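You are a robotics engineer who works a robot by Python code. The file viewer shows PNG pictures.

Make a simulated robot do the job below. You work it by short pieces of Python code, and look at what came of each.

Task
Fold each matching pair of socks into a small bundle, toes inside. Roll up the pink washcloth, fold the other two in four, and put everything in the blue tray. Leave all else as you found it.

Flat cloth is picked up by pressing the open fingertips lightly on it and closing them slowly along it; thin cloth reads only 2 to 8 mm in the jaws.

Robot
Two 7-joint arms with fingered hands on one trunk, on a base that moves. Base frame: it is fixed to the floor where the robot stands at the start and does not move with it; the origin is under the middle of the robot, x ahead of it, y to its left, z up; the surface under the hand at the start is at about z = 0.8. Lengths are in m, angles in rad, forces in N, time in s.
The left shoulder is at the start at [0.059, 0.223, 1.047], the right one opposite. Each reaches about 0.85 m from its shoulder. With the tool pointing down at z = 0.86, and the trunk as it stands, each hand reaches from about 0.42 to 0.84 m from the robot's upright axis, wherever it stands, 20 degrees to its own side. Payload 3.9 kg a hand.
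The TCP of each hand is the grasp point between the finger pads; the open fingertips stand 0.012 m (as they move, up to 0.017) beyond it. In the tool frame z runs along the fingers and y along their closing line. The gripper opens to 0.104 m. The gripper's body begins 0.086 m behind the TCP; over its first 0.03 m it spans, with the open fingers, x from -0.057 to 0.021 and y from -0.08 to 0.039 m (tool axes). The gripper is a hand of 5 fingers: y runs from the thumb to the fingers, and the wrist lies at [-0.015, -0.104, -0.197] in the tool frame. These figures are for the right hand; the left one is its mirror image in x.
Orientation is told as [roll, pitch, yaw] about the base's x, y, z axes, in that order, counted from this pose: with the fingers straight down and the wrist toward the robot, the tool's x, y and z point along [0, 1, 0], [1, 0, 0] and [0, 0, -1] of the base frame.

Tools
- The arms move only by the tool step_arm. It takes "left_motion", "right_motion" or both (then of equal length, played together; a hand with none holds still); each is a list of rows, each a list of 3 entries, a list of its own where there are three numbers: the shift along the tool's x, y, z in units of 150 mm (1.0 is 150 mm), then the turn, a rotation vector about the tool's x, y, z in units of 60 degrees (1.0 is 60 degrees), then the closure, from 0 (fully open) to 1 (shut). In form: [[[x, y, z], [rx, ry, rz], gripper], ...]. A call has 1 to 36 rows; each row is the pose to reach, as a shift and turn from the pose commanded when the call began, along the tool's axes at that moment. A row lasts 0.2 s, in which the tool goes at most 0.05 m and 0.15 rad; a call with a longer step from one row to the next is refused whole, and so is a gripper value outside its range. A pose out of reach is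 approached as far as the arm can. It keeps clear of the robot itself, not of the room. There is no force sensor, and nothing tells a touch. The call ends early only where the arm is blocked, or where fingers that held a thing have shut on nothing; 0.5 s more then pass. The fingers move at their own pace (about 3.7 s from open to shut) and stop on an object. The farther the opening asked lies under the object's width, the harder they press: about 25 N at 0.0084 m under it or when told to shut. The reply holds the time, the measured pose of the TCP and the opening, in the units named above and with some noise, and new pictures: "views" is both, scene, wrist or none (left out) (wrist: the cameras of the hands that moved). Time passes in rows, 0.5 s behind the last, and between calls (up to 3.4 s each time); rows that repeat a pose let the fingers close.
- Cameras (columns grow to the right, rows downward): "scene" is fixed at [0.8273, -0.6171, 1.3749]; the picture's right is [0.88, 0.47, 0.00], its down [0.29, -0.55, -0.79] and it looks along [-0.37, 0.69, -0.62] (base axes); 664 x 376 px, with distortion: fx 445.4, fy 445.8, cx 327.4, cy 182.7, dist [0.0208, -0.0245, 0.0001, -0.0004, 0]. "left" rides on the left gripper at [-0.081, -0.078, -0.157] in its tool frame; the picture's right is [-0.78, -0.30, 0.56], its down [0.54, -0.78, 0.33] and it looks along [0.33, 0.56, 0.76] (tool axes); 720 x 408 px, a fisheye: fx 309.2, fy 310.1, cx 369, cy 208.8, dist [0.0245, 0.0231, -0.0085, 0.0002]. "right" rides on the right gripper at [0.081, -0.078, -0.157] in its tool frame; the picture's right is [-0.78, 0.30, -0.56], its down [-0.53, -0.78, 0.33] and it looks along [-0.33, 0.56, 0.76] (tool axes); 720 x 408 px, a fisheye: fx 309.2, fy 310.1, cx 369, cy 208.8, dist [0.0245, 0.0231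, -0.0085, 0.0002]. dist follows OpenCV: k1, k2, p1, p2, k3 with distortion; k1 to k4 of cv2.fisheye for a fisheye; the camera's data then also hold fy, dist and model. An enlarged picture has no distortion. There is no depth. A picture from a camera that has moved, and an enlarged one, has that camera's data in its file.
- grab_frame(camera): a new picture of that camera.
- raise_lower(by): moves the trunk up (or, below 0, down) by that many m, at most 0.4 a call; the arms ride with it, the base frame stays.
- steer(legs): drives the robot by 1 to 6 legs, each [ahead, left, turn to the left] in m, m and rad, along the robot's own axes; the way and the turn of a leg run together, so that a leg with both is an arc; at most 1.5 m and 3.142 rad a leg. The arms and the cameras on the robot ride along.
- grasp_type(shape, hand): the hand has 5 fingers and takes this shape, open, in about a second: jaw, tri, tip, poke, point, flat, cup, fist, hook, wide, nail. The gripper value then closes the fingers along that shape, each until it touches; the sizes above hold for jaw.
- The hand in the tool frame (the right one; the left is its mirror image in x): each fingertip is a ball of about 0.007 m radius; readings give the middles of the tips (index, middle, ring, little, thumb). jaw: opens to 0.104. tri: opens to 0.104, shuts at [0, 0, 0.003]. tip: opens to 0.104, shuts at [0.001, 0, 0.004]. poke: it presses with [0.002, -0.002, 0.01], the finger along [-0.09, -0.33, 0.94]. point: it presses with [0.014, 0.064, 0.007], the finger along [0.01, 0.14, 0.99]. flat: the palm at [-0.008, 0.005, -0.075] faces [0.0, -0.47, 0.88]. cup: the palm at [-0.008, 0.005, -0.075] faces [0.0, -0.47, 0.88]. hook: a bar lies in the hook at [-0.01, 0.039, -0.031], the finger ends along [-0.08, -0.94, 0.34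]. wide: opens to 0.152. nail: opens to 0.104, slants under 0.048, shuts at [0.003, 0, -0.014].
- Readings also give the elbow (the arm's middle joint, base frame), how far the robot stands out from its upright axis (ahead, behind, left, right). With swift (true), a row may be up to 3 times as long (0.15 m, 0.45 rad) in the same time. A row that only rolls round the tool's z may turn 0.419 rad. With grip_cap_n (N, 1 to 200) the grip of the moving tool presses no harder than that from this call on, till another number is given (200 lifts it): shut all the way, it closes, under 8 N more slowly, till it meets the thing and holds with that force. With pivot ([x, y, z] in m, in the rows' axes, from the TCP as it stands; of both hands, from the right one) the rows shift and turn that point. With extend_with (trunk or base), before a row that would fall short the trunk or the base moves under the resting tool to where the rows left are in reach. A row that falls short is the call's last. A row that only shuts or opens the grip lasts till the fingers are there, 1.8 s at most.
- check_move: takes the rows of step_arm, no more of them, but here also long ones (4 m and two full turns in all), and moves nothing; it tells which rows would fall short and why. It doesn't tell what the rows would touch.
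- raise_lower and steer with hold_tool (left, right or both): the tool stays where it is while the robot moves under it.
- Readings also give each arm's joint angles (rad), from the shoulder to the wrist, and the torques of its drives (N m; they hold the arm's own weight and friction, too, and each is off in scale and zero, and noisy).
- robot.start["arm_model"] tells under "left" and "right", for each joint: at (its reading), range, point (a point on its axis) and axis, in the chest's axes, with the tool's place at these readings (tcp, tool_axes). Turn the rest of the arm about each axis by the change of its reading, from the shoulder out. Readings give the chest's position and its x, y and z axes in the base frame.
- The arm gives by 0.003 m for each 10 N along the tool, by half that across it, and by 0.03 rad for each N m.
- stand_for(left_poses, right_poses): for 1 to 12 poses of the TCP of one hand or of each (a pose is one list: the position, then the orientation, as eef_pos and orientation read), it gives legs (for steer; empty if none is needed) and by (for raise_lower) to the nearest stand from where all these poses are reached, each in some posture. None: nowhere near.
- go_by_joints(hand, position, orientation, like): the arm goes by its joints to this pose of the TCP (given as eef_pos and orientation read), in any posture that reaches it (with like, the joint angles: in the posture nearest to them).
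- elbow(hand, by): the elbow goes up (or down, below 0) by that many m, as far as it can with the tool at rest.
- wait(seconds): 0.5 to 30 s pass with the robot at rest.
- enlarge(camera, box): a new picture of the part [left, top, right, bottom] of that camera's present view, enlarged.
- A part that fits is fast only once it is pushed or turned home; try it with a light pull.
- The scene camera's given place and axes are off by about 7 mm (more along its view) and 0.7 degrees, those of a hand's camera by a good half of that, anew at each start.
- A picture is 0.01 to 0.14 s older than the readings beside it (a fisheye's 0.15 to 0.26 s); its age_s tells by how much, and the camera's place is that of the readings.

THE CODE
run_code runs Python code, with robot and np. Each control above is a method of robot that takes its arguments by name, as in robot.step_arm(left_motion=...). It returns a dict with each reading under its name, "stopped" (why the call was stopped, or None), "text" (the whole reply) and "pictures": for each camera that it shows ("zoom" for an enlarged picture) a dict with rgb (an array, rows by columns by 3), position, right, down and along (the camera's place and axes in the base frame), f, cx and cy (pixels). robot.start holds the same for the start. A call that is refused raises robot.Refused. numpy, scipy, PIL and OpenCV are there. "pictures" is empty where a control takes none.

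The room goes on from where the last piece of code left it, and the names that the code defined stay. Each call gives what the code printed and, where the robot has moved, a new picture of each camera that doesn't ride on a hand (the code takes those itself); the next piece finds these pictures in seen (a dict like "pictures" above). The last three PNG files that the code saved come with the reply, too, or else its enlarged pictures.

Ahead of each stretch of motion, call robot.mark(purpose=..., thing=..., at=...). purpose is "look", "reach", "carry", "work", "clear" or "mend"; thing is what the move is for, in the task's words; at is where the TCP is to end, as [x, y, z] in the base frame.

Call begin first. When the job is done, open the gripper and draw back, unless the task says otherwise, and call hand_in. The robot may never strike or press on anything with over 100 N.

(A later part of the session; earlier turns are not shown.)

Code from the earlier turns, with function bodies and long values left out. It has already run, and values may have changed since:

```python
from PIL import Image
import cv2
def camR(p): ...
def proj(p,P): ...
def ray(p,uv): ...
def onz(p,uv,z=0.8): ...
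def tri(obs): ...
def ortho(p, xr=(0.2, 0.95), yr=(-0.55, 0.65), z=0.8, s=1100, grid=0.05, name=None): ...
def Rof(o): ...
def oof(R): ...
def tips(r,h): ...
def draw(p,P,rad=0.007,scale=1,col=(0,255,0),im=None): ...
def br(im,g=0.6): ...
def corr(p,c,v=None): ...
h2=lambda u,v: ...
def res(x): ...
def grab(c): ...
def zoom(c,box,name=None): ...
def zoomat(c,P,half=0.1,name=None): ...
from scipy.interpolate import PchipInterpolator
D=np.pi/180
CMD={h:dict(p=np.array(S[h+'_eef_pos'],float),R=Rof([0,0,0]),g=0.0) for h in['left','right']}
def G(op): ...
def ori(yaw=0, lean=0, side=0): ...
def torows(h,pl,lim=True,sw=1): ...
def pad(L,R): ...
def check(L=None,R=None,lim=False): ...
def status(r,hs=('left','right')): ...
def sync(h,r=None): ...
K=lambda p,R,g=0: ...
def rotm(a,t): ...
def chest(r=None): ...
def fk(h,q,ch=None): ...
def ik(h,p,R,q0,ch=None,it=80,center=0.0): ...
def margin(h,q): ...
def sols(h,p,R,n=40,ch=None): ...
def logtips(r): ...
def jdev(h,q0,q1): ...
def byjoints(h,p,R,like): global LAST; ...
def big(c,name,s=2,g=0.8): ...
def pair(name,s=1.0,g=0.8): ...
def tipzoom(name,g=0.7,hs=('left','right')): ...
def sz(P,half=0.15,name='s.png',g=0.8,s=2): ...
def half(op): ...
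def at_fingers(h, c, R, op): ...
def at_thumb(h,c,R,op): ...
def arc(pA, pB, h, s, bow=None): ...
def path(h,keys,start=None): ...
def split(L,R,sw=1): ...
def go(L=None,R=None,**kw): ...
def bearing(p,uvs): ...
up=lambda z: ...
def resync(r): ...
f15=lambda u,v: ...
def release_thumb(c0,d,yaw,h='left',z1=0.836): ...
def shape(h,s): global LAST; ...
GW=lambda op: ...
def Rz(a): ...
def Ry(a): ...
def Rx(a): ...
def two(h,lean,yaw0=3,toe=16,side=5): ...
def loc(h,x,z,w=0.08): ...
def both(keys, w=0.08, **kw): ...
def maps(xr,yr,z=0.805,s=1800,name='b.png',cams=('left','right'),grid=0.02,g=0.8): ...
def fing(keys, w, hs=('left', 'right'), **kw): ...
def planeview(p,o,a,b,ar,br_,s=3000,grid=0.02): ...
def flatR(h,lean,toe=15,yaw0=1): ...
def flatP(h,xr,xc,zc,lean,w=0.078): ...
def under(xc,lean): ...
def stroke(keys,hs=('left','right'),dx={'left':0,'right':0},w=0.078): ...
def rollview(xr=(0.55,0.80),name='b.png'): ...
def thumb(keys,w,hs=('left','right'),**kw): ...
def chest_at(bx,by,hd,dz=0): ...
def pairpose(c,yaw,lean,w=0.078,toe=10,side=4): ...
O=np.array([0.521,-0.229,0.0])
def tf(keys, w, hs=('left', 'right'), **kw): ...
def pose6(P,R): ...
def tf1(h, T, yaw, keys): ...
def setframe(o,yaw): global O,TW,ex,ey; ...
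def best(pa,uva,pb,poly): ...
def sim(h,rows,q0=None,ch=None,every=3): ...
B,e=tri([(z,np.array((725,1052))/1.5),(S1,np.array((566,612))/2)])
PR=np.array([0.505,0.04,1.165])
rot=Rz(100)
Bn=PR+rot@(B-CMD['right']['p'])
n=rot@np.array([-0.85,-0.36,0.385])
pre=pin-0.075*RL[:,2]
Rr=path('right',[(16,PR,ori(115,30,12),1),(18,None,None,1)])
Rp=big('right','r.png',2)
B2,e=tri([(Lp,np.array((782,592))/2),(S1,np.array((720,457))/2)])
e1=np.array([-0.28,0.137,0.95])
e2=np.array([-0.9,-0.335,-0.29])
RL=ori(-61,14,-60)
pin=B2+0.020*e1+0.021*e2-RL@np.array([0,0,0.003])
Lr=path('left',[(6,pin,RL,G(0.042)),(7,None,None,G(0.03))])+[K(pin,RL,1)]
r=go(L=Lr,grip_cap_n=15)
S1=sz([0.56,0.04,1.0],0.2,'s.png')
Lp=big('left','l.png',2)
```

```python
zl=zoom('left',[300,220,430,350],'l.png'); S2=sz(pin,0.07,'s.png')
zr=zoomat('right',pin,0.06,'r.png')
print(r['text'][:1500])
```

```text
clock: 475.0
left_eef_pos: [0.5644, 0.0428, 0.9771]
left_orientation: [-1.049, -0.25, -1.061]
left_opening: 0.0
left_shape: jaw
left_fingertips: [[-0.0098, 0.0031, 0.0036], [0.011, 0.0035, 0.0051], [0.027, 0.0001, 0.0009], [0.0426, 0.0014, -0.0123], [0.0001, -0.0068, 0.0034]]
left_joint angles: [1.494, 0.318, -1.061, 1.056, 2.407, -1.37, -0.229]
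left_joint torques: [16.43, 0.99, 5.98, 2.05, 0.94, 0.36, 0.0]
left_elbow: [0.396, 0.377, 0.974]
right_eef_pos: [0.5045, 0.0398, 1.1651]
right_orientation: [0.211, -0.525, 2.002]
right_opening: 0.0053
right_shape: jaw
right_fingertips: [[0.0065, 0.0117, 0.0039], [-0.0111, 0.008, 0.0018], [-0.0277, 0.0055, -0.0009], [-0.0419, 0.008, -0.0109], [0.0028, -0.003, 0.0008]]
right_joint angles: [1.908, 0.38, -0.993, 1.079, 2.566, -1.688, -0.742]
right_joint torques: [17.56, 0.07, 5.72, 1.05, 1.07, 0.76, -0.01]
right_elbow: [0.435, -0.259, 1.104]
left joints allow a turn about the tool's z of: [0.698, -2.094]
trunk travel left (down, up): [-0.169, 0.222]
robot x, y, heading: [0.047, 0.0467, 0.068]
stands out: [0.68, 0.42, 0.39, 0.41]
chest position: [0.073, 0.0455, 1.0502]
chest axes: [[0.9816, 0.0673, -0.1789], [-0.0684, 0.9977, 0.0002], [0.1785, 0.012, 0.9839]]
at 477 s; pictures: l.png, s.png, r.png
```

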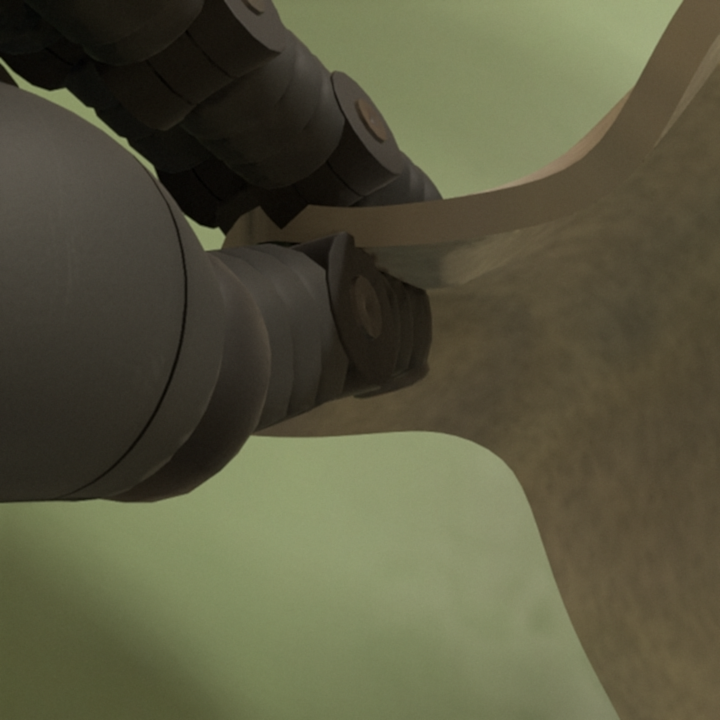

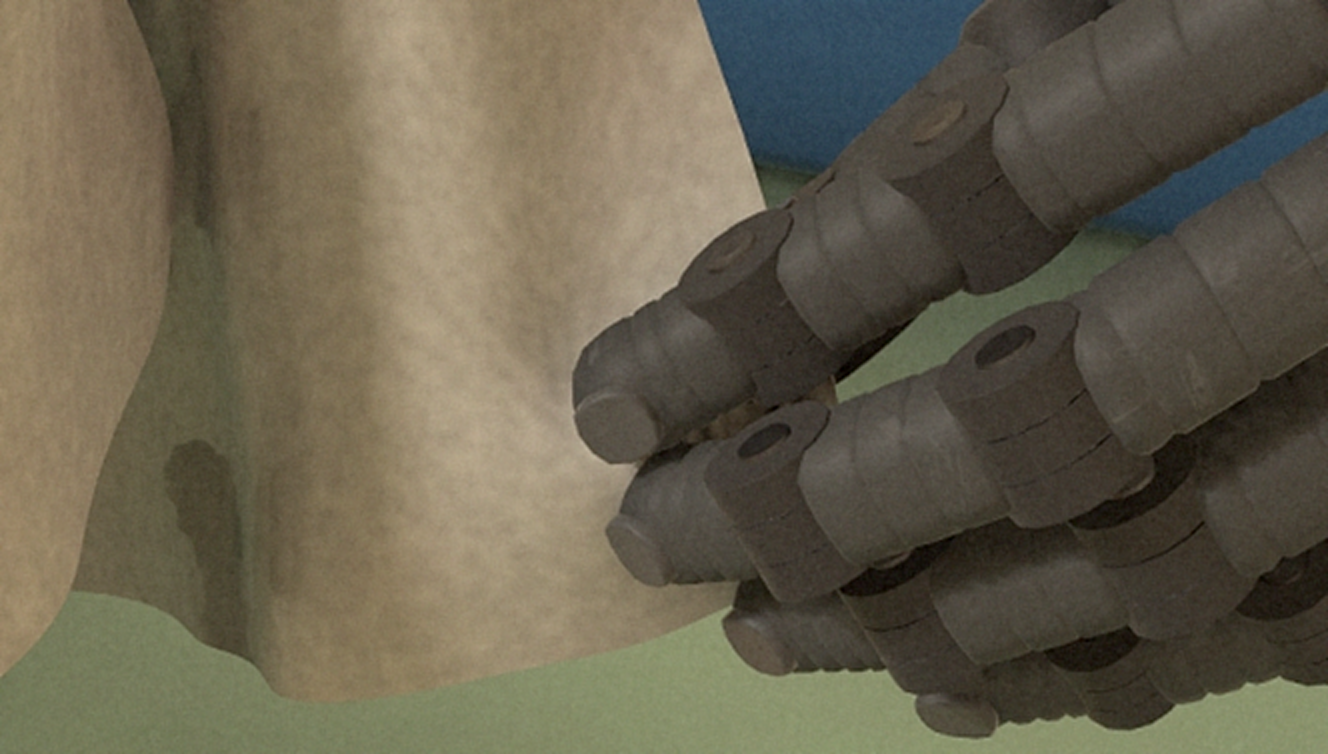

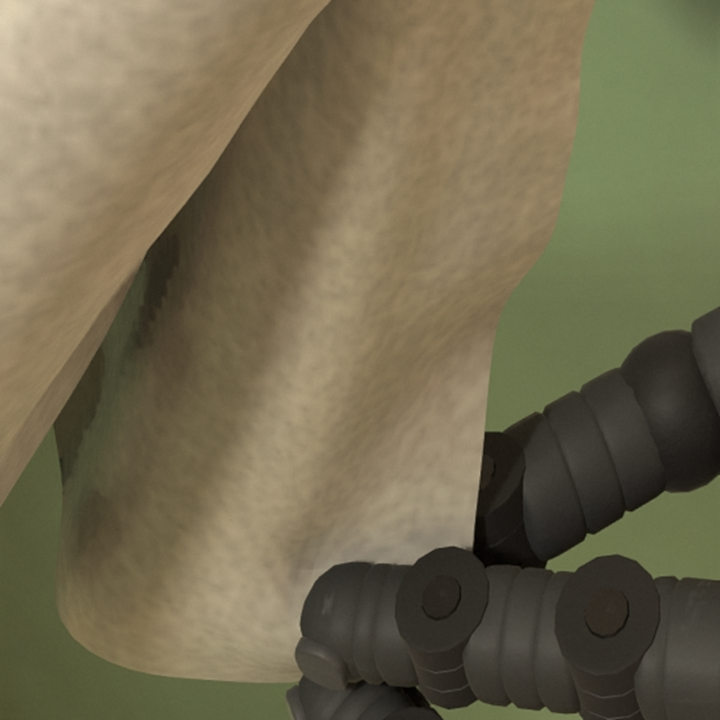

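```python
setframe((0.66,0.02),4)
def spread(keys):
    # keys: row, centre, elevation of the line left->right (deg), azimuth of left from right, length
    T=[0]; pl,pr=CMD['left']['p'],CMD['right']['p']; d=pl-pr
    V=[np.r_[(pl+pr)/2,np.arcsin(d[2]/np.linalg.norm(d))/D,np.arctan2(d[1],d[0])/D,np.linalg.norm(d)]]
    for t,c,el,az,l in keys: T.append(t); V.append(np.r_[c,el,az,l])
    v=PchipInterpolator(T,np.array(V))(np.arange(1,T[-1]+1))
    u=np.c_[np.cos(v[:,3]*D)*np.cos(v[:,4]*D),np.cos(v[:,3]*D)*np.sin(v[:,4]*D),np.sin(v[:,3]*D)]*v[:,5:6]/2
    return v[:,:3]+u,v[:,:3]-u
pl,pr=spread([(8,(0.57,0.03,1.09),-42,72,0.19),(18,O+up(1.075),0,94,0.203)])
Ro=path('right',[(18,None,ori(46,58,0),1)]); Lo=path('left',[(18,None,ori(4,0,-20),1)])
Lr=[(pl[i],Lo[i][1],1) for i in range(18)]; Rr=[(pr[i],Ro[i][1],1) for i in range(18)]
sim('left',Lr,every=6); sim('right',Rr,every=3)
r=check(L=Lr,R=Rr)
if 'every row' in r['text']:
    robot.mark(purpose='work',thing='beige washcloth: spread it between the hands',at=list(map(float,pl[-1])))
    r=go(L=Lr,R=Rr)
    S1=sz([0.64,0.02,0.96],0.3,'s.png'); Lp,Rp=pair('p.png',1.25)
```

```text
left 6 e=0.000 [ 1.68  0.56 -1.18  1.36  2.18 -1.11  0.2 ] elb [0.37 0.45 1.03] wr [0.6  0.28 1.13] cam [0.56 0.19 1.17]
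left 12 e=0.000 [ 1.96  0.64 -1.38  1.54  1.83 -1.04  0.75] elb [0.35 0.47 1.1 ] wr [0.55 0.26 1.2 ] cam [0.54 0.16 1.22]
left 18 e=0.000 [ 2.19  0.47 -1.56  1.44  1.54 -1.22  1.15] elb [0.36 0.42 1.17] wr [0.54 0.2  1.26] cam [0.58 0.09 1.25]
right 3 e=0.000 [ 1.85  0.59 -0.95  1.32  2.52 -1.47 -0.68] elb [ 0.42 -0.32  1.08] wr [ 0.6  -0.17  1.27] cam [ 0.49 -0.16  1.26]
right 6 e=0.000 [ 1.78  0.76 -0.92  1.47  2.47 -1.28 -0.66] elb [ 0.39 -0.37  1.06] wr [ 0.57 -0.22  1.25] cam [ 0.47 -0.19  1.24]
right 9 e=0.000 [ 1.7   0.9  -0.91  1.6   2.4  -1.06 -0.65] elb [ 0.36 -0.41  1.05] wr [ 0.55 -0.25  1.22] cam [ 0.46 -0.2   1.21]
right 12 e=0.000 [ 1.61  1.01 -0.91  1.71  2.31 -0.8  -0.63] elb [ 0.33 -0.43  1.03] wr [ 0.54 -0.27  1.19] cam [ 0.46 -0.19  1.18]
right 15 e=0.000 [ 1.54  1.08 -0.97  1.8   2.16 -0.5  -0.56] elb [ 0.31 -0.44  1.02] wr [ 0.53 -0.27  1.14] cam [ 0.47 -0.18  1.14]
right 18 e=0.000 [ 1.73  1.14 -1.39  1.87  1.68 -0.07 -0.07] elb [ 0.3  -0.45  1.04] wr [ 0.52 -0.25  1.09] cam [ 0.49 -0.15  1.09]
every row is in reach
left fingertips at the last pose, as now bent (base frame): [[0.656, 0.118, 1.072], [0.657, 0.129, 1.066], [0.651, 0.145, 1.065], [0.652, 0.164, 1.072], [0.646, 0.123, 1.07]]
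right fingertips at the last pose, as now bent (base frame): [[0.668, -0.07, 1.082], [0.679, -0.085, 1.08], [0.689, -0.099, 1.079], [0.693, -0.115, 1.088], [0.664, -0.08, 1.072]]
left [0.6528 0.1189 1.0751] err mm [-0.1 -2.4  0.1] rot [-0.002 -0.003  0.   ] open 0.0 q [ 2.18  0.47 -1.55  1.44  1.53 -1.22  1.16] tq [15.02, 1.78, 5.58, -2.95, -0.86, -0.03, -0.02]
right [ 0.6661 -0.0815  1.0746] err mm [-1.  -0.2 -0.4] rot [ 0.003 -0.005  0.005] open 0.0042 q [ 1.52  1.11 -1.14  1.87  1.59 -0.16 -0.04] tq [13.06, 3.24, 7.79, -1.16, -0.21, 1.23, -0.09]
t 481.3 stopped None chest [0.0719, 0.0445, 1.0508]
at 482 s; pictures: scene, s.png, p.png
```

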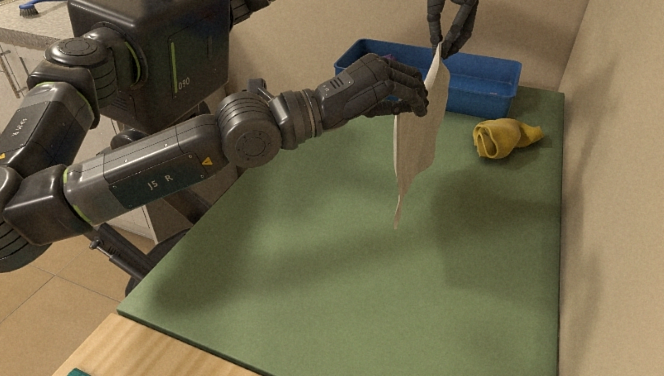

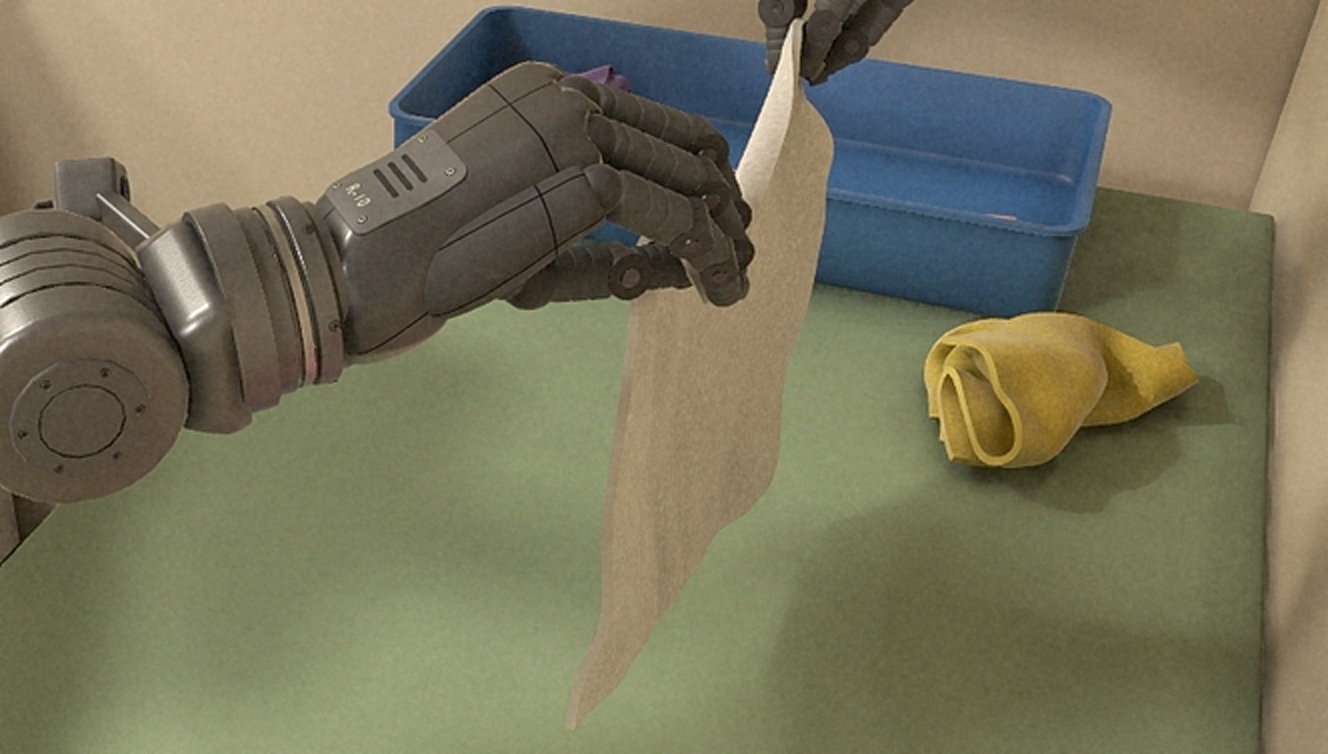

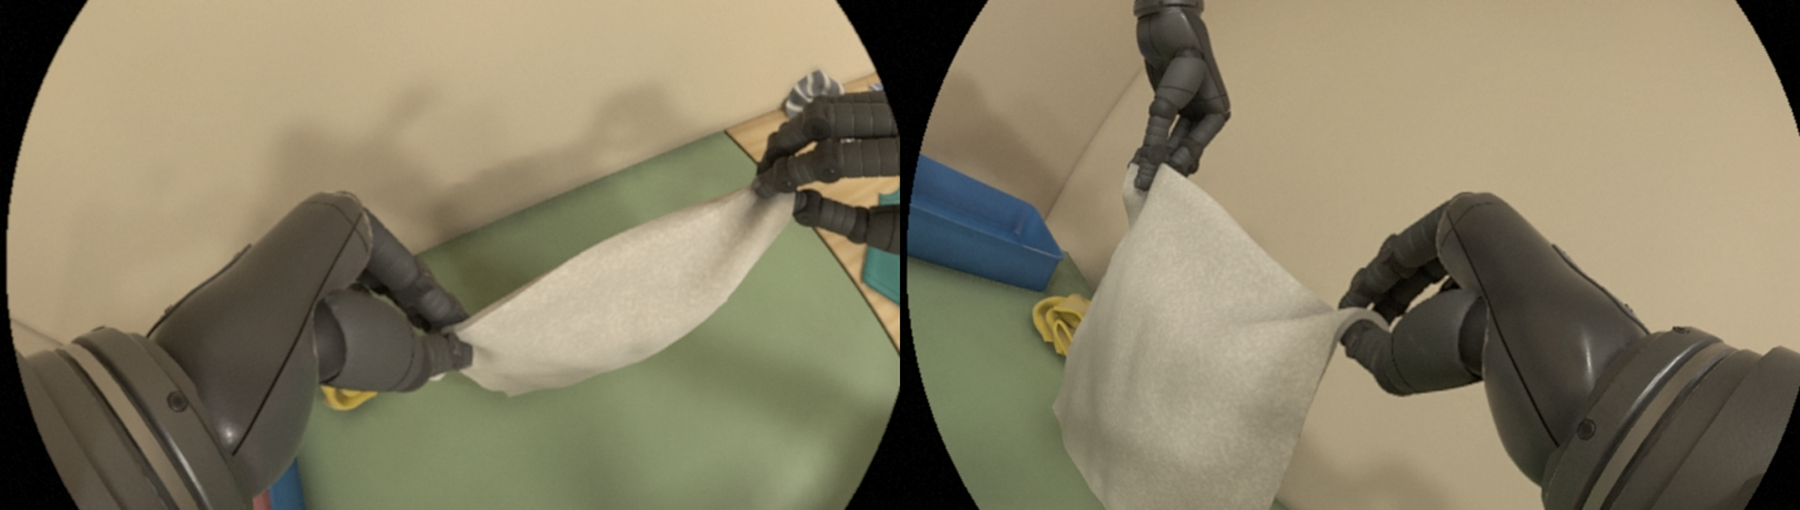

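```python
C,e=tri([(S1,np.array((770,487))/2),(Rp,np.array((1053-900,408))/1.25),(Lp,np.array((510,395))/1.25)]); print('C',C.round(3),e)
for zz in (0.83,0.84,0.85,0.86,0.87): print(onz(S1,np.array([(570,728)])/2,zz).round(3), proj(Lp,onz(S1,np.array([(570,728)])/2,zz)).round(0))
zl=zoom('left',[340,110,700,380]); Image.fromarray(cv2.resize(br(zl['rgb'],0.8),None,fx=1.5,fy=1.5,interpolation=cv2.INTER_CUBIC)).save('l.png')
zr=zoom('right',[100,100,420,408]); Image.fromarray(cv2.resize(br(zr['rgb'],0.8),None,fx=1.5,fy=1.5,interpolation=cv2.INTER_CUBIC)).save('r.png')
```

```text
C [0.67  0.124 0.841] [np.float64(0.0023152807696629305), np.float64(0.0021023844987391287), np.float64(0.0013156300529592786)]
[[ 0.643 -0.077  0.83 ]] [[552. 285.]]
[[ 0.646 -0.087  0.84 ]] [[559. 278.]]
[[ 0.65  -0.096  0.85 ]] [[566. 271.]]
[[ 0.653 -0.106  0.86 ]] [[573. 263.]]
[[ 0.656 -0.116  0.87 ]] [[581. 256.]]
at 486 s; pictures: l.png, r.png
```

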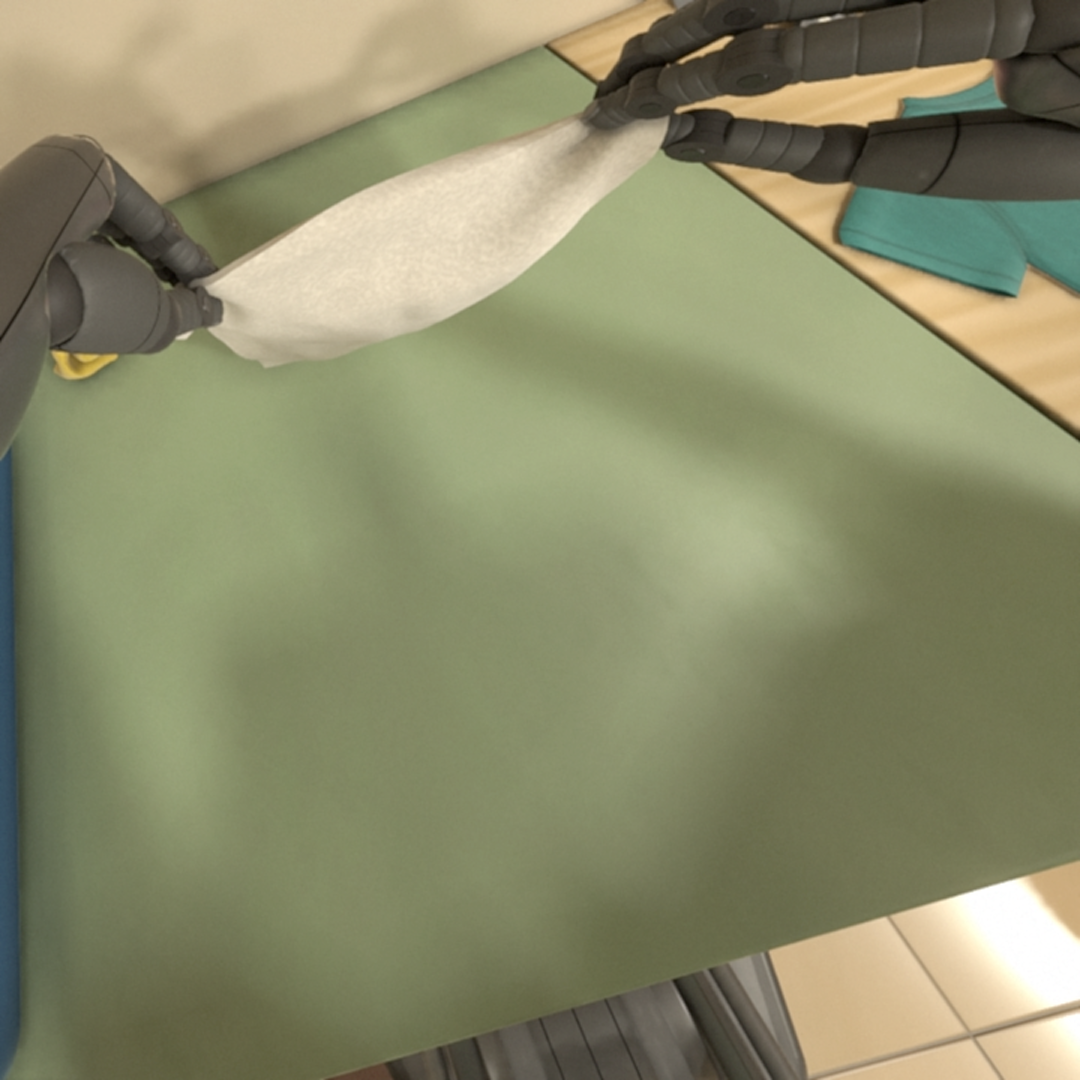

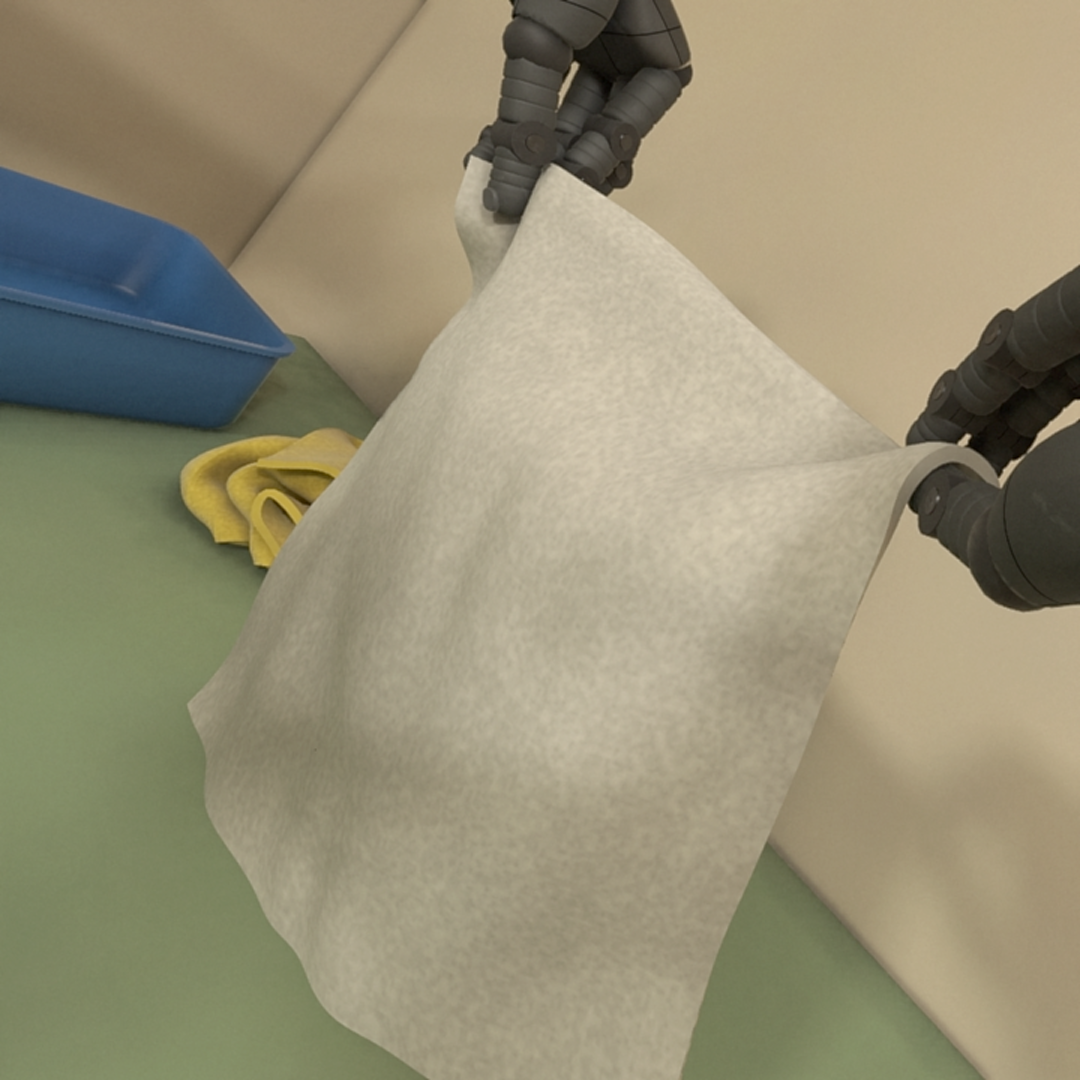

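```python
w=0.1
def LR(keys,w=0.1):
    # row, xl, zl, xr, zr, left R, right R
    return dict(L=path('left',[(t,loc('left',xl,zl,w),Rl,1) for t,xl,zl,xr,zr,Rl,Rr in keys]),R=path('right',[(t,loc('right',xr,zr,w),Rr,1) for t,xl,zl,xr,zr,Rl,Rr in keys]))
m=LR([(4,-0.018,1.034,-0.008,1.012,ori(4,0,-20),ori(46,56,0)),(8,-0.075,1.002,-0.062,0.982,ori(4,3,-20),ori(46,53,0)),(15,-0.175,0.935,-0.160,0.918,ori(4,0,-20),ori(46,50,0))])
sim('left',m['L'],every=5); sim('right',m['R'],every=5)
r=check(**m)
if 'every row' in r['text']:
    robot.mark(purpose='work',thing='beige washcloth: lay its lower half on the mat',at=list(map(float,m['L'][-1][0])))
    r=go(**m)
    S1=sz([0.57,0.02,0.86],0.26,'s.png'); Lp,Rp=pair('p.png',1.25)
    maps((0.44,0.72),(-0.16,0.2),z=0.805,s=1600,name='b.png',cams=('left','right','scene'))
```

```text
left 5 e=0.000 [ 2.14  0.55 -1.6   1.66  1.42 -1.16  1.32] elb [0.35 0.44 1.15] wr [0.51 0.19 1.2 ] cam [0.55 0.09 1.2 ]
left 10 e=0.000 [ 2.13  0.66 -1.64  2.04  1.27 -1.18  1.61] elb [0.33 0.47 1.15] wr [0.43 0.19 1.16] cam [0.46 0.08 1.15]
left 15 e=0.000 [ 2.1   0.7  -1.67  2.29  1.17 -1.23  1.84] elb [0.33 0.48 1.13] wr [0.37 0.18 1.12] cam [0.4  0.08 1.11]
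right 5 e=0.000 [ 1.34  1.14 -1.11  1.93  1.33 -0.1   0.11] elb [ 0.29 -0.45  0.99] wr [ 0.51 -0.25  1.03] cam [ 0.47 -0.15  1.03]
right 10 e=0.000 [ 0.83  1.25 -0.69  2.2   0.87 -0.18  0.48] elb [ 0.23 -0.48  0.96] wr [ 0.43 -0.25  1.  ] cam [ 0.4  -0.15  1.  ]
right 15 e=0.000 [ 0.18  1.28 -0.2   2.4   0.57 -0.17  0.66] elb [ 0.17 -0.49  0.95] wr [ 0.37 -0.26  0.96] cam [ 0.33 -0.16  0.96]
every row is in reach
left fingertips at the last pose, as now bent (base frame): [[0.482, 0.104, 0.932], [0.484, 0.115, 0.925], [0.477, 0.132, 0.925], [0.477, 0.15, 0.932], [0.471, 0.11, 0.929]]
right fingertips at the last pose, as now bent (base frame): [[0.51, -0.08, 0.924], [0.521, -0.093, 0.922], [0.529, -0.109, 0.921], [0.534, -0.124, 0.931], [0.506, -0.092, 0.916]]
left [0.4786 0.106  0.9348] err mm [ 0.1 -1.5 -0.2] rot [-0.003 -0.007  0.005] open 0.0 q [ 2.1   0.69 -1.68  2.3   1.15 -1.23  1.86] tq [11.25, 1.22, 5.62, -1.62, -0.57, -0.44, -0.09]
right [ 0.5066 -0.0915  0.9185] err mm [-0.8 -0.6  0.5] rot [ 0.004 -0.004  0.   ] open 0.0042 q [ 0.17  1.27 -0.19  2.4   0.6  -0.17  0.62] tq [6.57, 9.83, 5.9, 1.6, -0.14, 0.53, -0.13]
t 489.5 stopped None chest [0.07, 0.0446, 1.0517]
at 490 s; pictures: scene, s.png, p.png, b.png
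```

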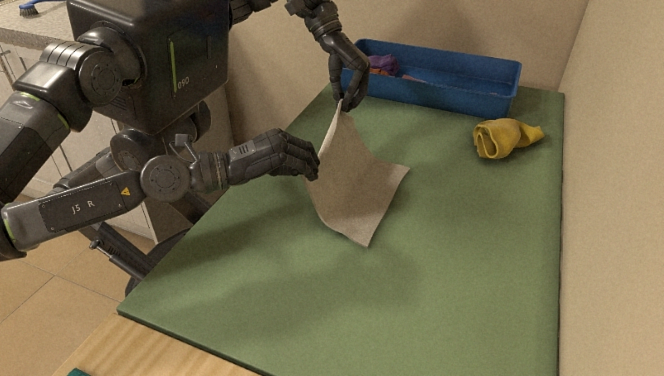

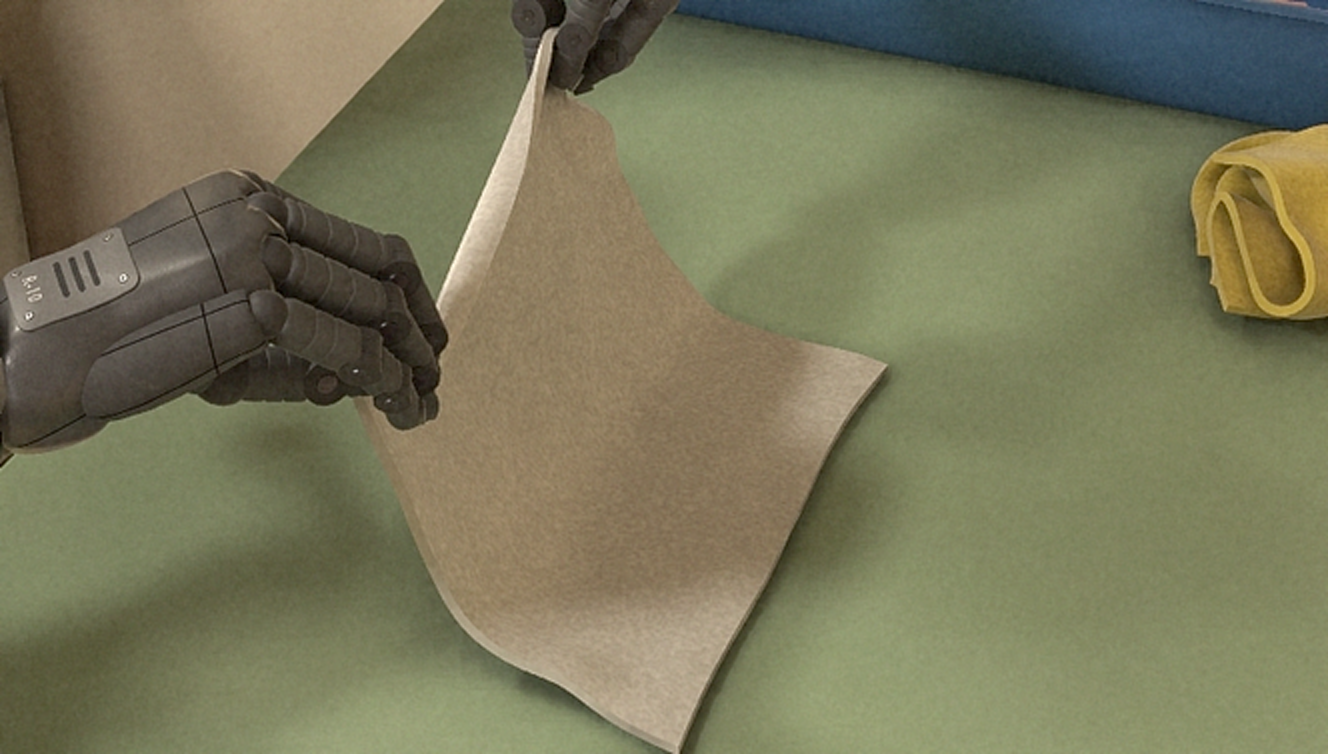

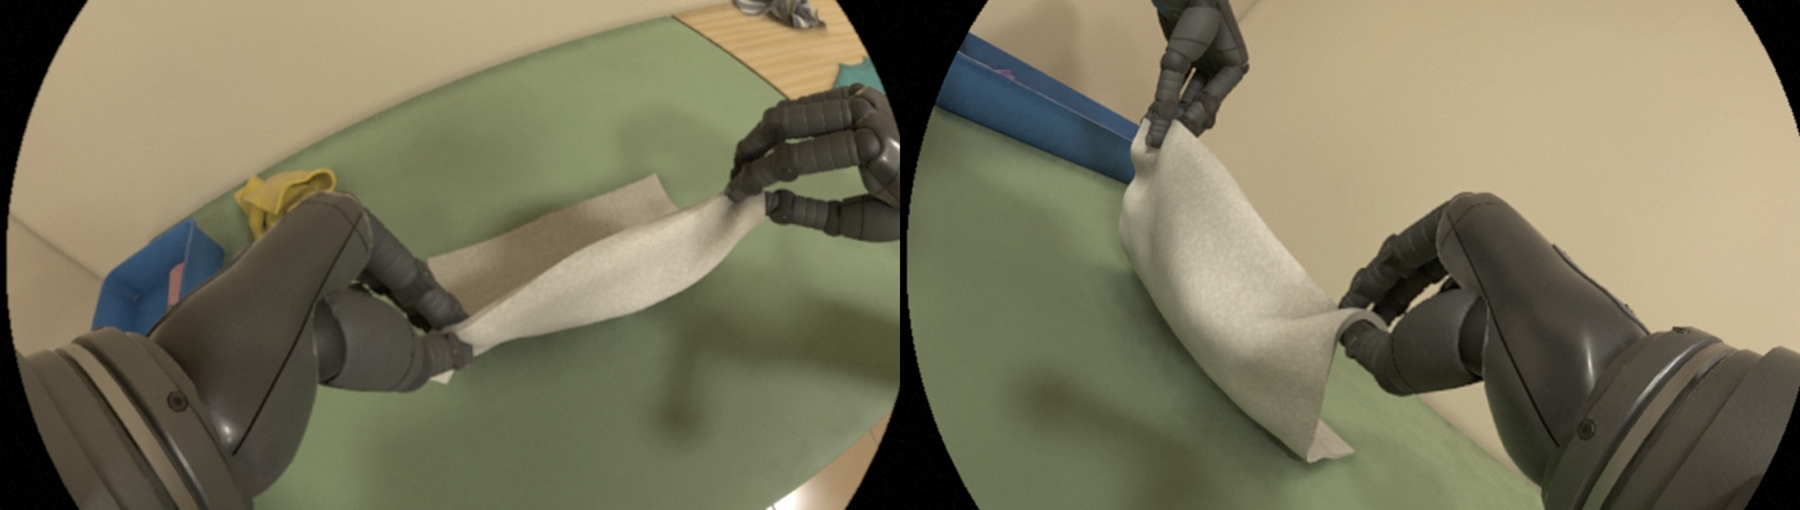

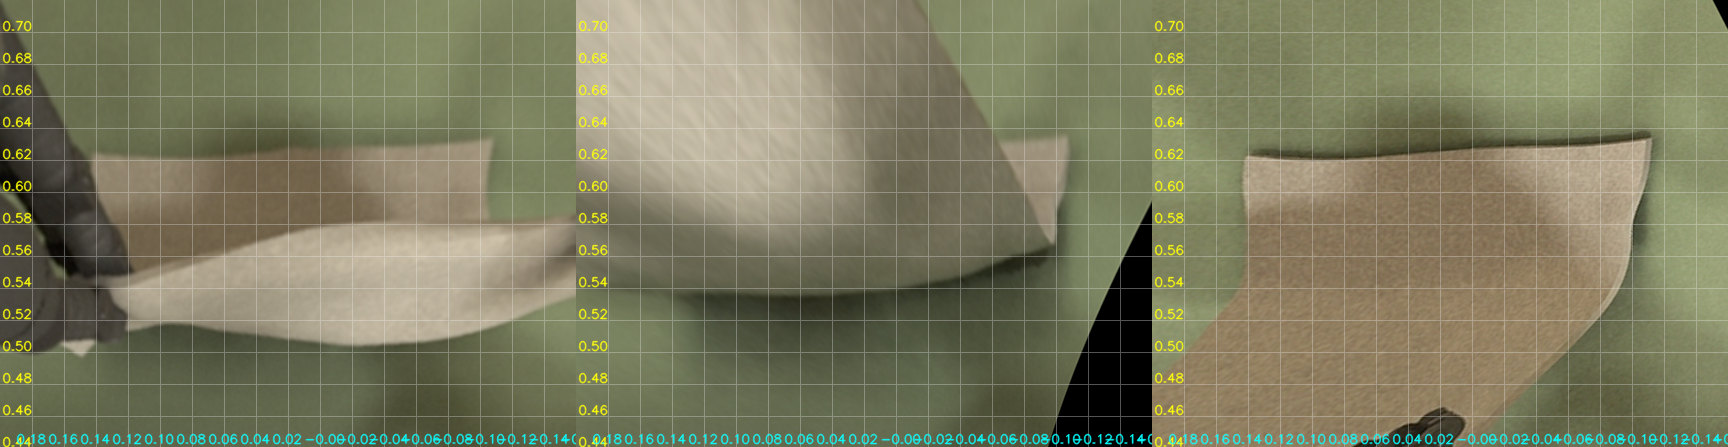

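```python
Lr=path('left',[(4,(0.495,0.111,0.903),ori(3,-6,-18),1),(8,(0.535,0.115,0.885),ori(3,-16,-16),1),(12,(0.577,0.118,0.853),ori(3,-26,-13),1),(15,(0.597,0.119,0.828),ori(3,-32,-10),1)])
Rr=path('right',[(4,(0.517,-0.088,0.889),ori(46,49,0),1),(8,(0.552,-0.085,0.875),ori(46,47,0),1),(12,(0.592,-0.083,0.851),ori(45,45,0),1),(15,(0.611,-0.082,0.832),ori(45,44,0),1)])
sim('left',Lr,every=5); sim('right',Rr,every=5)
r=check(L=Lr,R=Rr)
if 'every row' in r['text']:
    robot.mark(purpose='work',thing='beige washcloth: fold it in half',at=list(map(float,Lr[-1][0])))
    r=go(L=Lr,R=Rr)
    S1=sz([0.57,0.02,0.83],0.22,'s.png'); Lp,Rp=pair('p.png',1.25)
    maps((0.44,0.72),(-0.16,0.2),z=0.81,s=1600,name='b.png',cams=('left','right','scene'))
```

```text
left 5 e=0.000 [ 2.03  0.66 -1.73  2.11  1.28 -1.17  1.66] elb [0.34 0.47 1.12] wr [0.42 0.18 1.1 ] cam [0.45 0.08 1.08]
left 10 e=0.000 [ 1.96  0.53 -1.74  1.72  1.55 -1.19  1.32] elb [0.37 0.44 1.1 ] wr [0.52 0.18 1.08] cam [0.55 0.08 1.06]
left 15 e=0.000 [ 1.85  0.35 -1.75  1.31  1.71 -1.3   1.02] elb [0.4  0.39 1.08] wr [0.61 0.17 1.05] cam [0.62 0.07 1.01]
right 5 e=0.000 [ 0.3   1.22 -0.39  2.31  0.59 -0.16  0.55] elb [ 0.18 -0.48  0.93] wr [ 0.38 -0.25  0.94] cam [ 0.35 -0.15  0.93]
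right 10 e=0.000 [ 0.67  1.17 -0.74  2.13  0.71 -0.15  0.45] elb [ 0.22 -0.47  0.93] wr [ 0.43 -0.25  0.93] cam [ 0.4  -0.15  0.92]
right 15 e=0.000 [ 0.86  1.1  -0.96  1.97  0.79 -0.11  0.37] elb [ 0.25 -0.45  0.93] wr [ 0.47 -0.24  0.9 ] cam [ 0.44 -0.14  0.89]
every row is in reach
left fingertips at the last pose, as now bent (base frame): [[0.598, 0.115, 0.823], [0.598, 0.128, 0.818], [0.593, 0.144, 0.823], [0.599, 0.162, 0.831], [0.589, 0.122, 0.828]]
right fingertips at the last pose, as now bent (base frame): [[0.614, -0.071, 0.837], [0.625, -0.084, 0.835], [0.633, -0.1, 0.835], [0.638, -0.114, 0.846], [0.61, -0.082, 0.83]]
left [0.5971 0.1168 0.8284] err mm [ 0.1 -2.2  0.4] rot [ 0.001 -0.003 -0.001] open 0.0 q [ 1.86  0.36 -1.74  1.32  1.71 -1.3   1.03] tq [16.56, 2.25, 5.77, -1.05, -0.33, -0.18, -0.06]
right [ 0.6104 -0.0826  0.8323] err mm [-0.6 -0.6  0.3] rot [ 0.006 -0.002  0.006] open 0.0042 q [ 0.85  1.11 -0.96  1.98  0.79 -0.1   0.37] tq [10.23, 7.96, 7.74, 2.41, -0.2, 0.73, -0.06]
t 493.1 stopped None chest [0.0716, 0.0444, 1.0513]
at 493 s; pictures: scene, s.png, p.png, b.png
```

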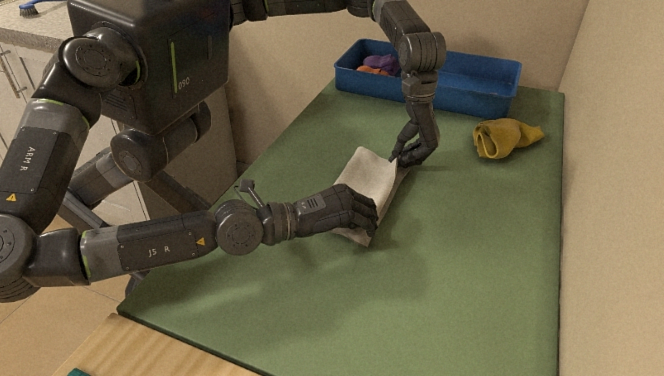

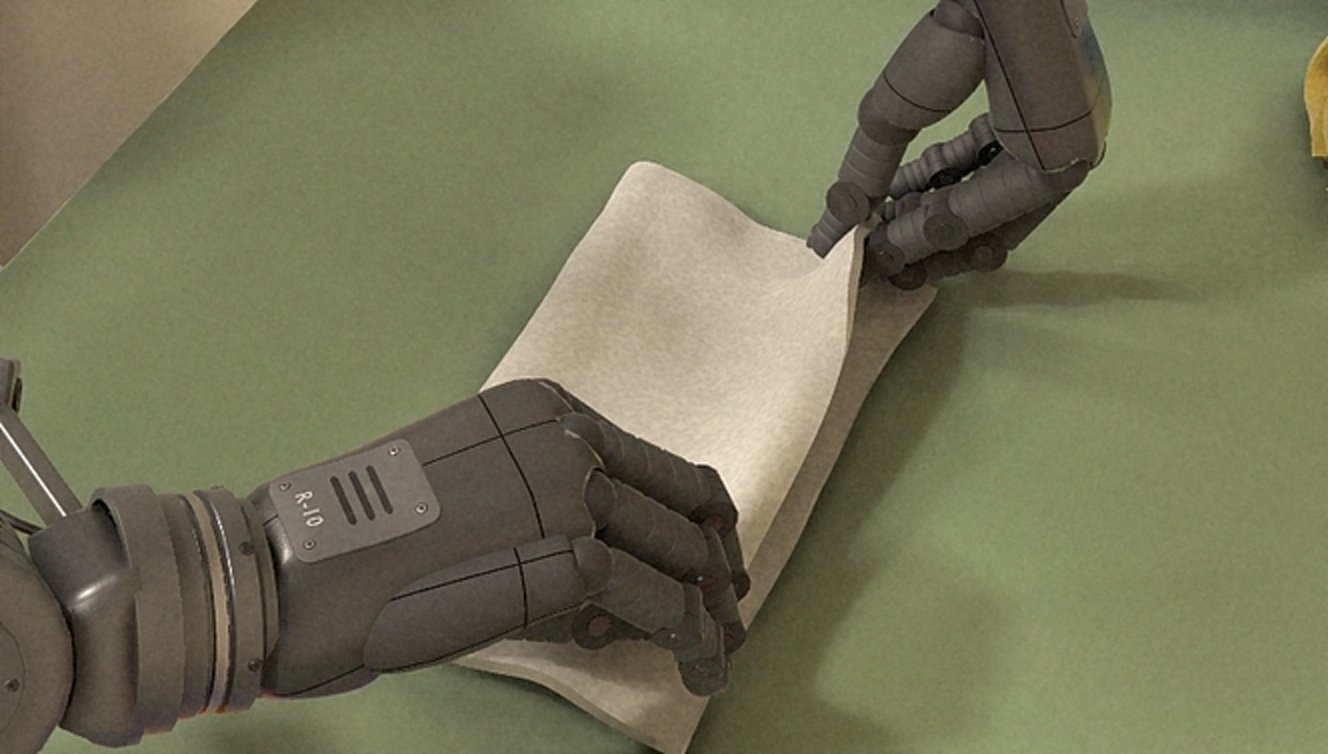

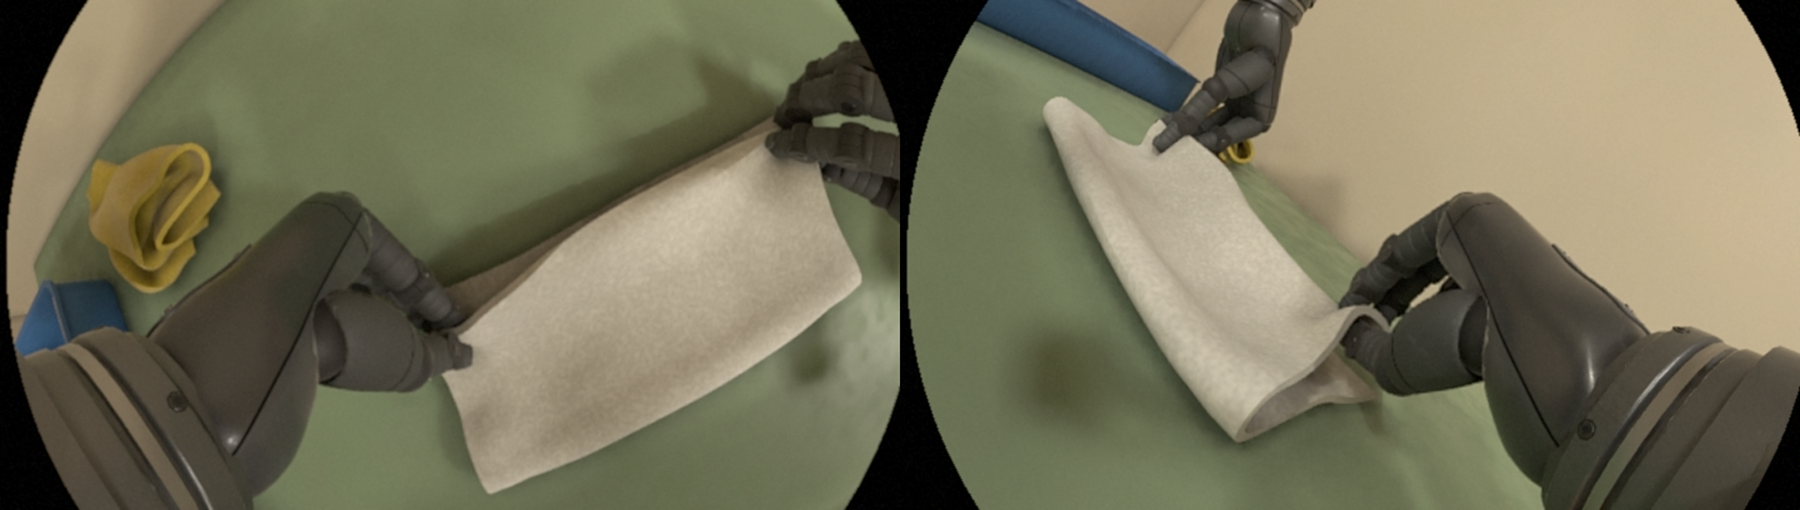

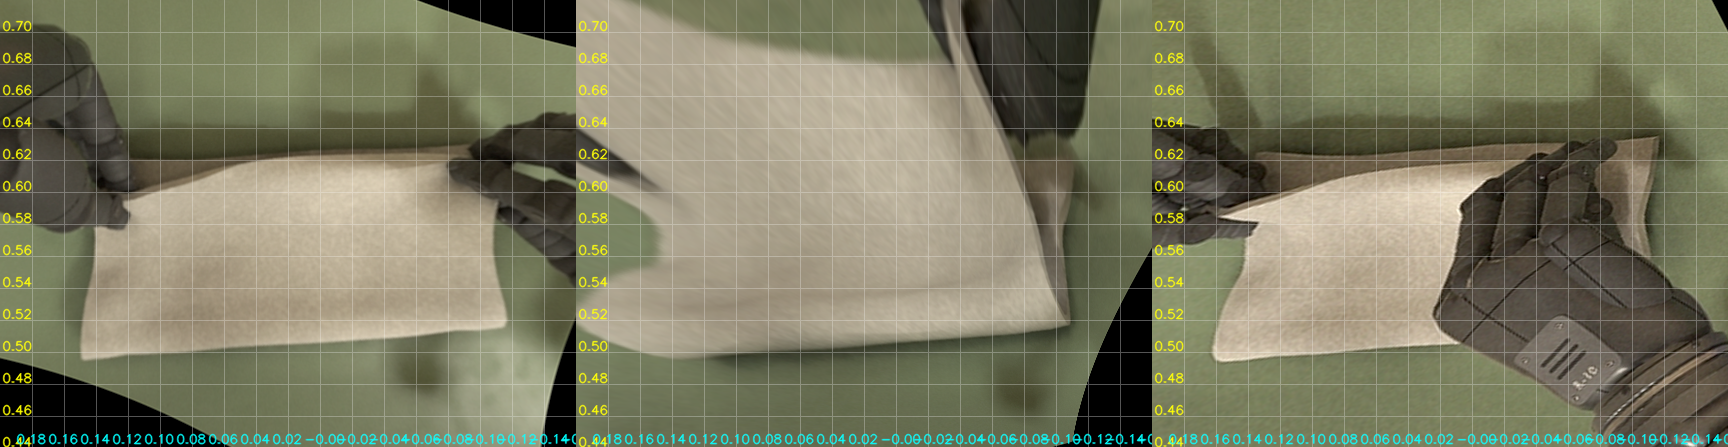

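```python
Rl=CMD['left']['R']; Rr_=CMD['right']['R']; pl=CMD['left']['p']; pr=CMD['right']['p']
th=pr+Rr_@np.array([0,-0.006,0.002])
Lr=[K(pl+np.array([0.003,0.001,0.004]),Rl,G(0.026))]*1
Rr=[K(pr+np.array([0.002,-0.001,0.001]),Rr_,G(0.026))]*1
Lr=path('left',[(5,pl+np.array([0.004,0.001,0.005]),Rl,G(0.026)),(9,pl+np.array([0.034,0.008,0.018]),Rl,G(0.034)),(13,pl+np.array([0.04,0.0,0.07]),ori(-12,-22,-6),G(0.05)),(25,(0.566,0.02,0.90),ori(-87,1.5,0),G(0.072))])
Rr=path('right',[(5,pr+np.array([0.003,-0.002,0.0]),Rr_,G(0.026)),(9,pr+np.array([0.006,-0.04,0.001]),Rr_,G(0.03)),(13,pr+np.array([0.01,-0.075,0.04]),ori(47,42,0),G(0.04)),(22,(0.66,-0.19,0.93),ori(60,38,0),G(0.045)),(25,None,None,None)])
sim('left',Lr,every=5); sim('right',Rr,every=5)
r=check(L=Lr,R=Rr)
if 'every row' in r['text']:
    robot.mark(purpose='clear',thing='beige washcloth',at=list(map(float,Lr[12][0])))
    r=go(L=Lr[:13],R=Rr[:13])
    robot.mark(purpose='reach',thing='beige washcloth, middle of the strip',at=list(map(float,Lr[-1][0])))
    r=go(L=Lr[13:],R=Rr[13:])
    S1=sz([0.57,0.02,0.83],0.22,'s.png'); Lp,Rp=pair('p.png',1.25)
    maps((0.44,0.72),(-0.16,0.2),z=0.81,s=1600,name='b.png',cams=('left','right','scene'))
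```

```text
left 5 e=0.000 [ 1.86  0.35 -1.74  1.29  1.72 -1.31  1.01] elb [0.4  0.38 1.08] wr [0.61 0.17 1.05] cam [0.63 0.07 1.02]
left 10 e=0.000 [ 1.88  0.29 -1.72  1.13  1.73 -1.34  0.84] elb [0.41 0.37 1.09] wr [0.64 0.17 1.08] cam [0.65 0.07 1.04]
left 15 e=0.000 [ 1.93  0.32 -1.65  1.25  1.7  -1.26  0.48] elb [0.4  0.38 1.1 ] wr [0.61 0.16 1.12] cam [0.59 0.06 1.08]
left 20 e=0.000 [ 1.85  0.35 -1.54  1.4   1.75 -1.13  0.03] elb [0.4  0.39 1.08] wr [0.58 0.15 1.11] cam [0.51 0.07 1.07]
left 25 e=0.000 [ 1.75  0.32 -1.41  1.42  1.87 -1.14 -0.54] elb [0.4  0.38 1.05] wr [0.58 0.13 1.09] cam [0.48 0.1  1.05]
right 5 e=0.000 [ 0.88  1.11 -0.98  1.96  0.8  -0.1   0.37] elb [ 0.26 -0.45  0.93] wr [ 0.47 -0.24  0.9 ] cam [ 0.44 -0.14  0.89]
right 10 e=0.000 [ 1.3   1.26 -1.48  1.9   0.83  0.12  0.49] elb [ 0.25 -0.47  1.  ] wr [ 0.48 -0.29  0.91] cam [ 0.44 -0.19  0.9 ]
right 15 e=0.000 [ 2.05  1.28 -2.18  1.81  0.37  0.31  1.13] elb [ 0.25 -0.48  1.07] wr [ 0.5  -0.34  0.97] cam [ 0.46 -0.24  0.96]
right 20 e=0.000 [ 2.24  1.15 -2.35  1.57  0.23  0.59  1.37] elb [ 0.28 -0.46  1.1 ] wr [ 0.56 -0.37  1.01] cam [ 0.5  -0.28  1.  ]
right 25 e=0.000 [ 2.24  1.1  -2.36  1.5   0.21  0.69  1.4 ] elb [ 0.29 -0.45  1.11] wr [ 0.57 -0.37  1.02] cam [ 0.51 -0.29  1.01]
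every row is in reach
left fingertips at the last pose, as now bent (base frame): [[0.564, 0.016, 0.896], [0.577, 0.014, 0.894], [0.593, 0.021, 0.899], [0.608, 0.02, 0.912], [0.571, 0.026, 0.896]]
right fingertips at the last pose, as now bent (base frame): [[0.66, -0.178, 0.934], [0.674, -0.188, 0.933], [0.686, -0.202, 0.933], [0.695, -0.213, 0.944], [0.66, -0.191, 0.928]]
left [0.6374 0.1184 0.8982] err mm [ 0.4 -0.6  0.2] rot [ 0.002 -0.     0.003] open 0.0497 q [ 1.96  0.3  -1.7   1.21  1.7  -1.32  0.69] tq [16.06, 1.35, 6.18, -1.36, -0.08, 0.32, 0.07]
right [ 0.6216 -0.1571  0.8725] err mm [ 0.6 -0.1  0.5] rot [ 0.    -0.002 -0.003] open 0.04 q [ 1.8   1.32 -1.93  1.89  0.5   0.19  0.93] tq [10.24, -0.82, 7.67, 0.57, 0.27, 0.62, -0.02]
t 497.7 stopped None chest [0.0723, 0.0441, 1.0498]
left [0.5663 0.019  0.8997] err mm [ 0.3 -1.  -0.3] rot [ 0.003 -0.002 -0.002] open 0.0705 q [ 1.74  0.32 -1.4   1.43  1.86 -1.14 -0.53] tq [15.09, 0.78, 7.09, -0.2, 0.33, 0.74, 0.11]
right [ 0.6605 -0.1901  0.9302] err mm [ 0.5 -0.1  0.2] rot [ 0.002  0.004 -0.   ] open 0.0449 q [ 2.15  1.15 -2.2   1.5   0.06  0.67  1.52] tq [13.13, -3.82, 7.73, -0.68, 0.74, 0.06, -0.03]
t 500.6 stopped None chest [0.0724, 0.0438, 1.0502]
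at 501 s; pictures: scene, s.png, p.png, b.png
```

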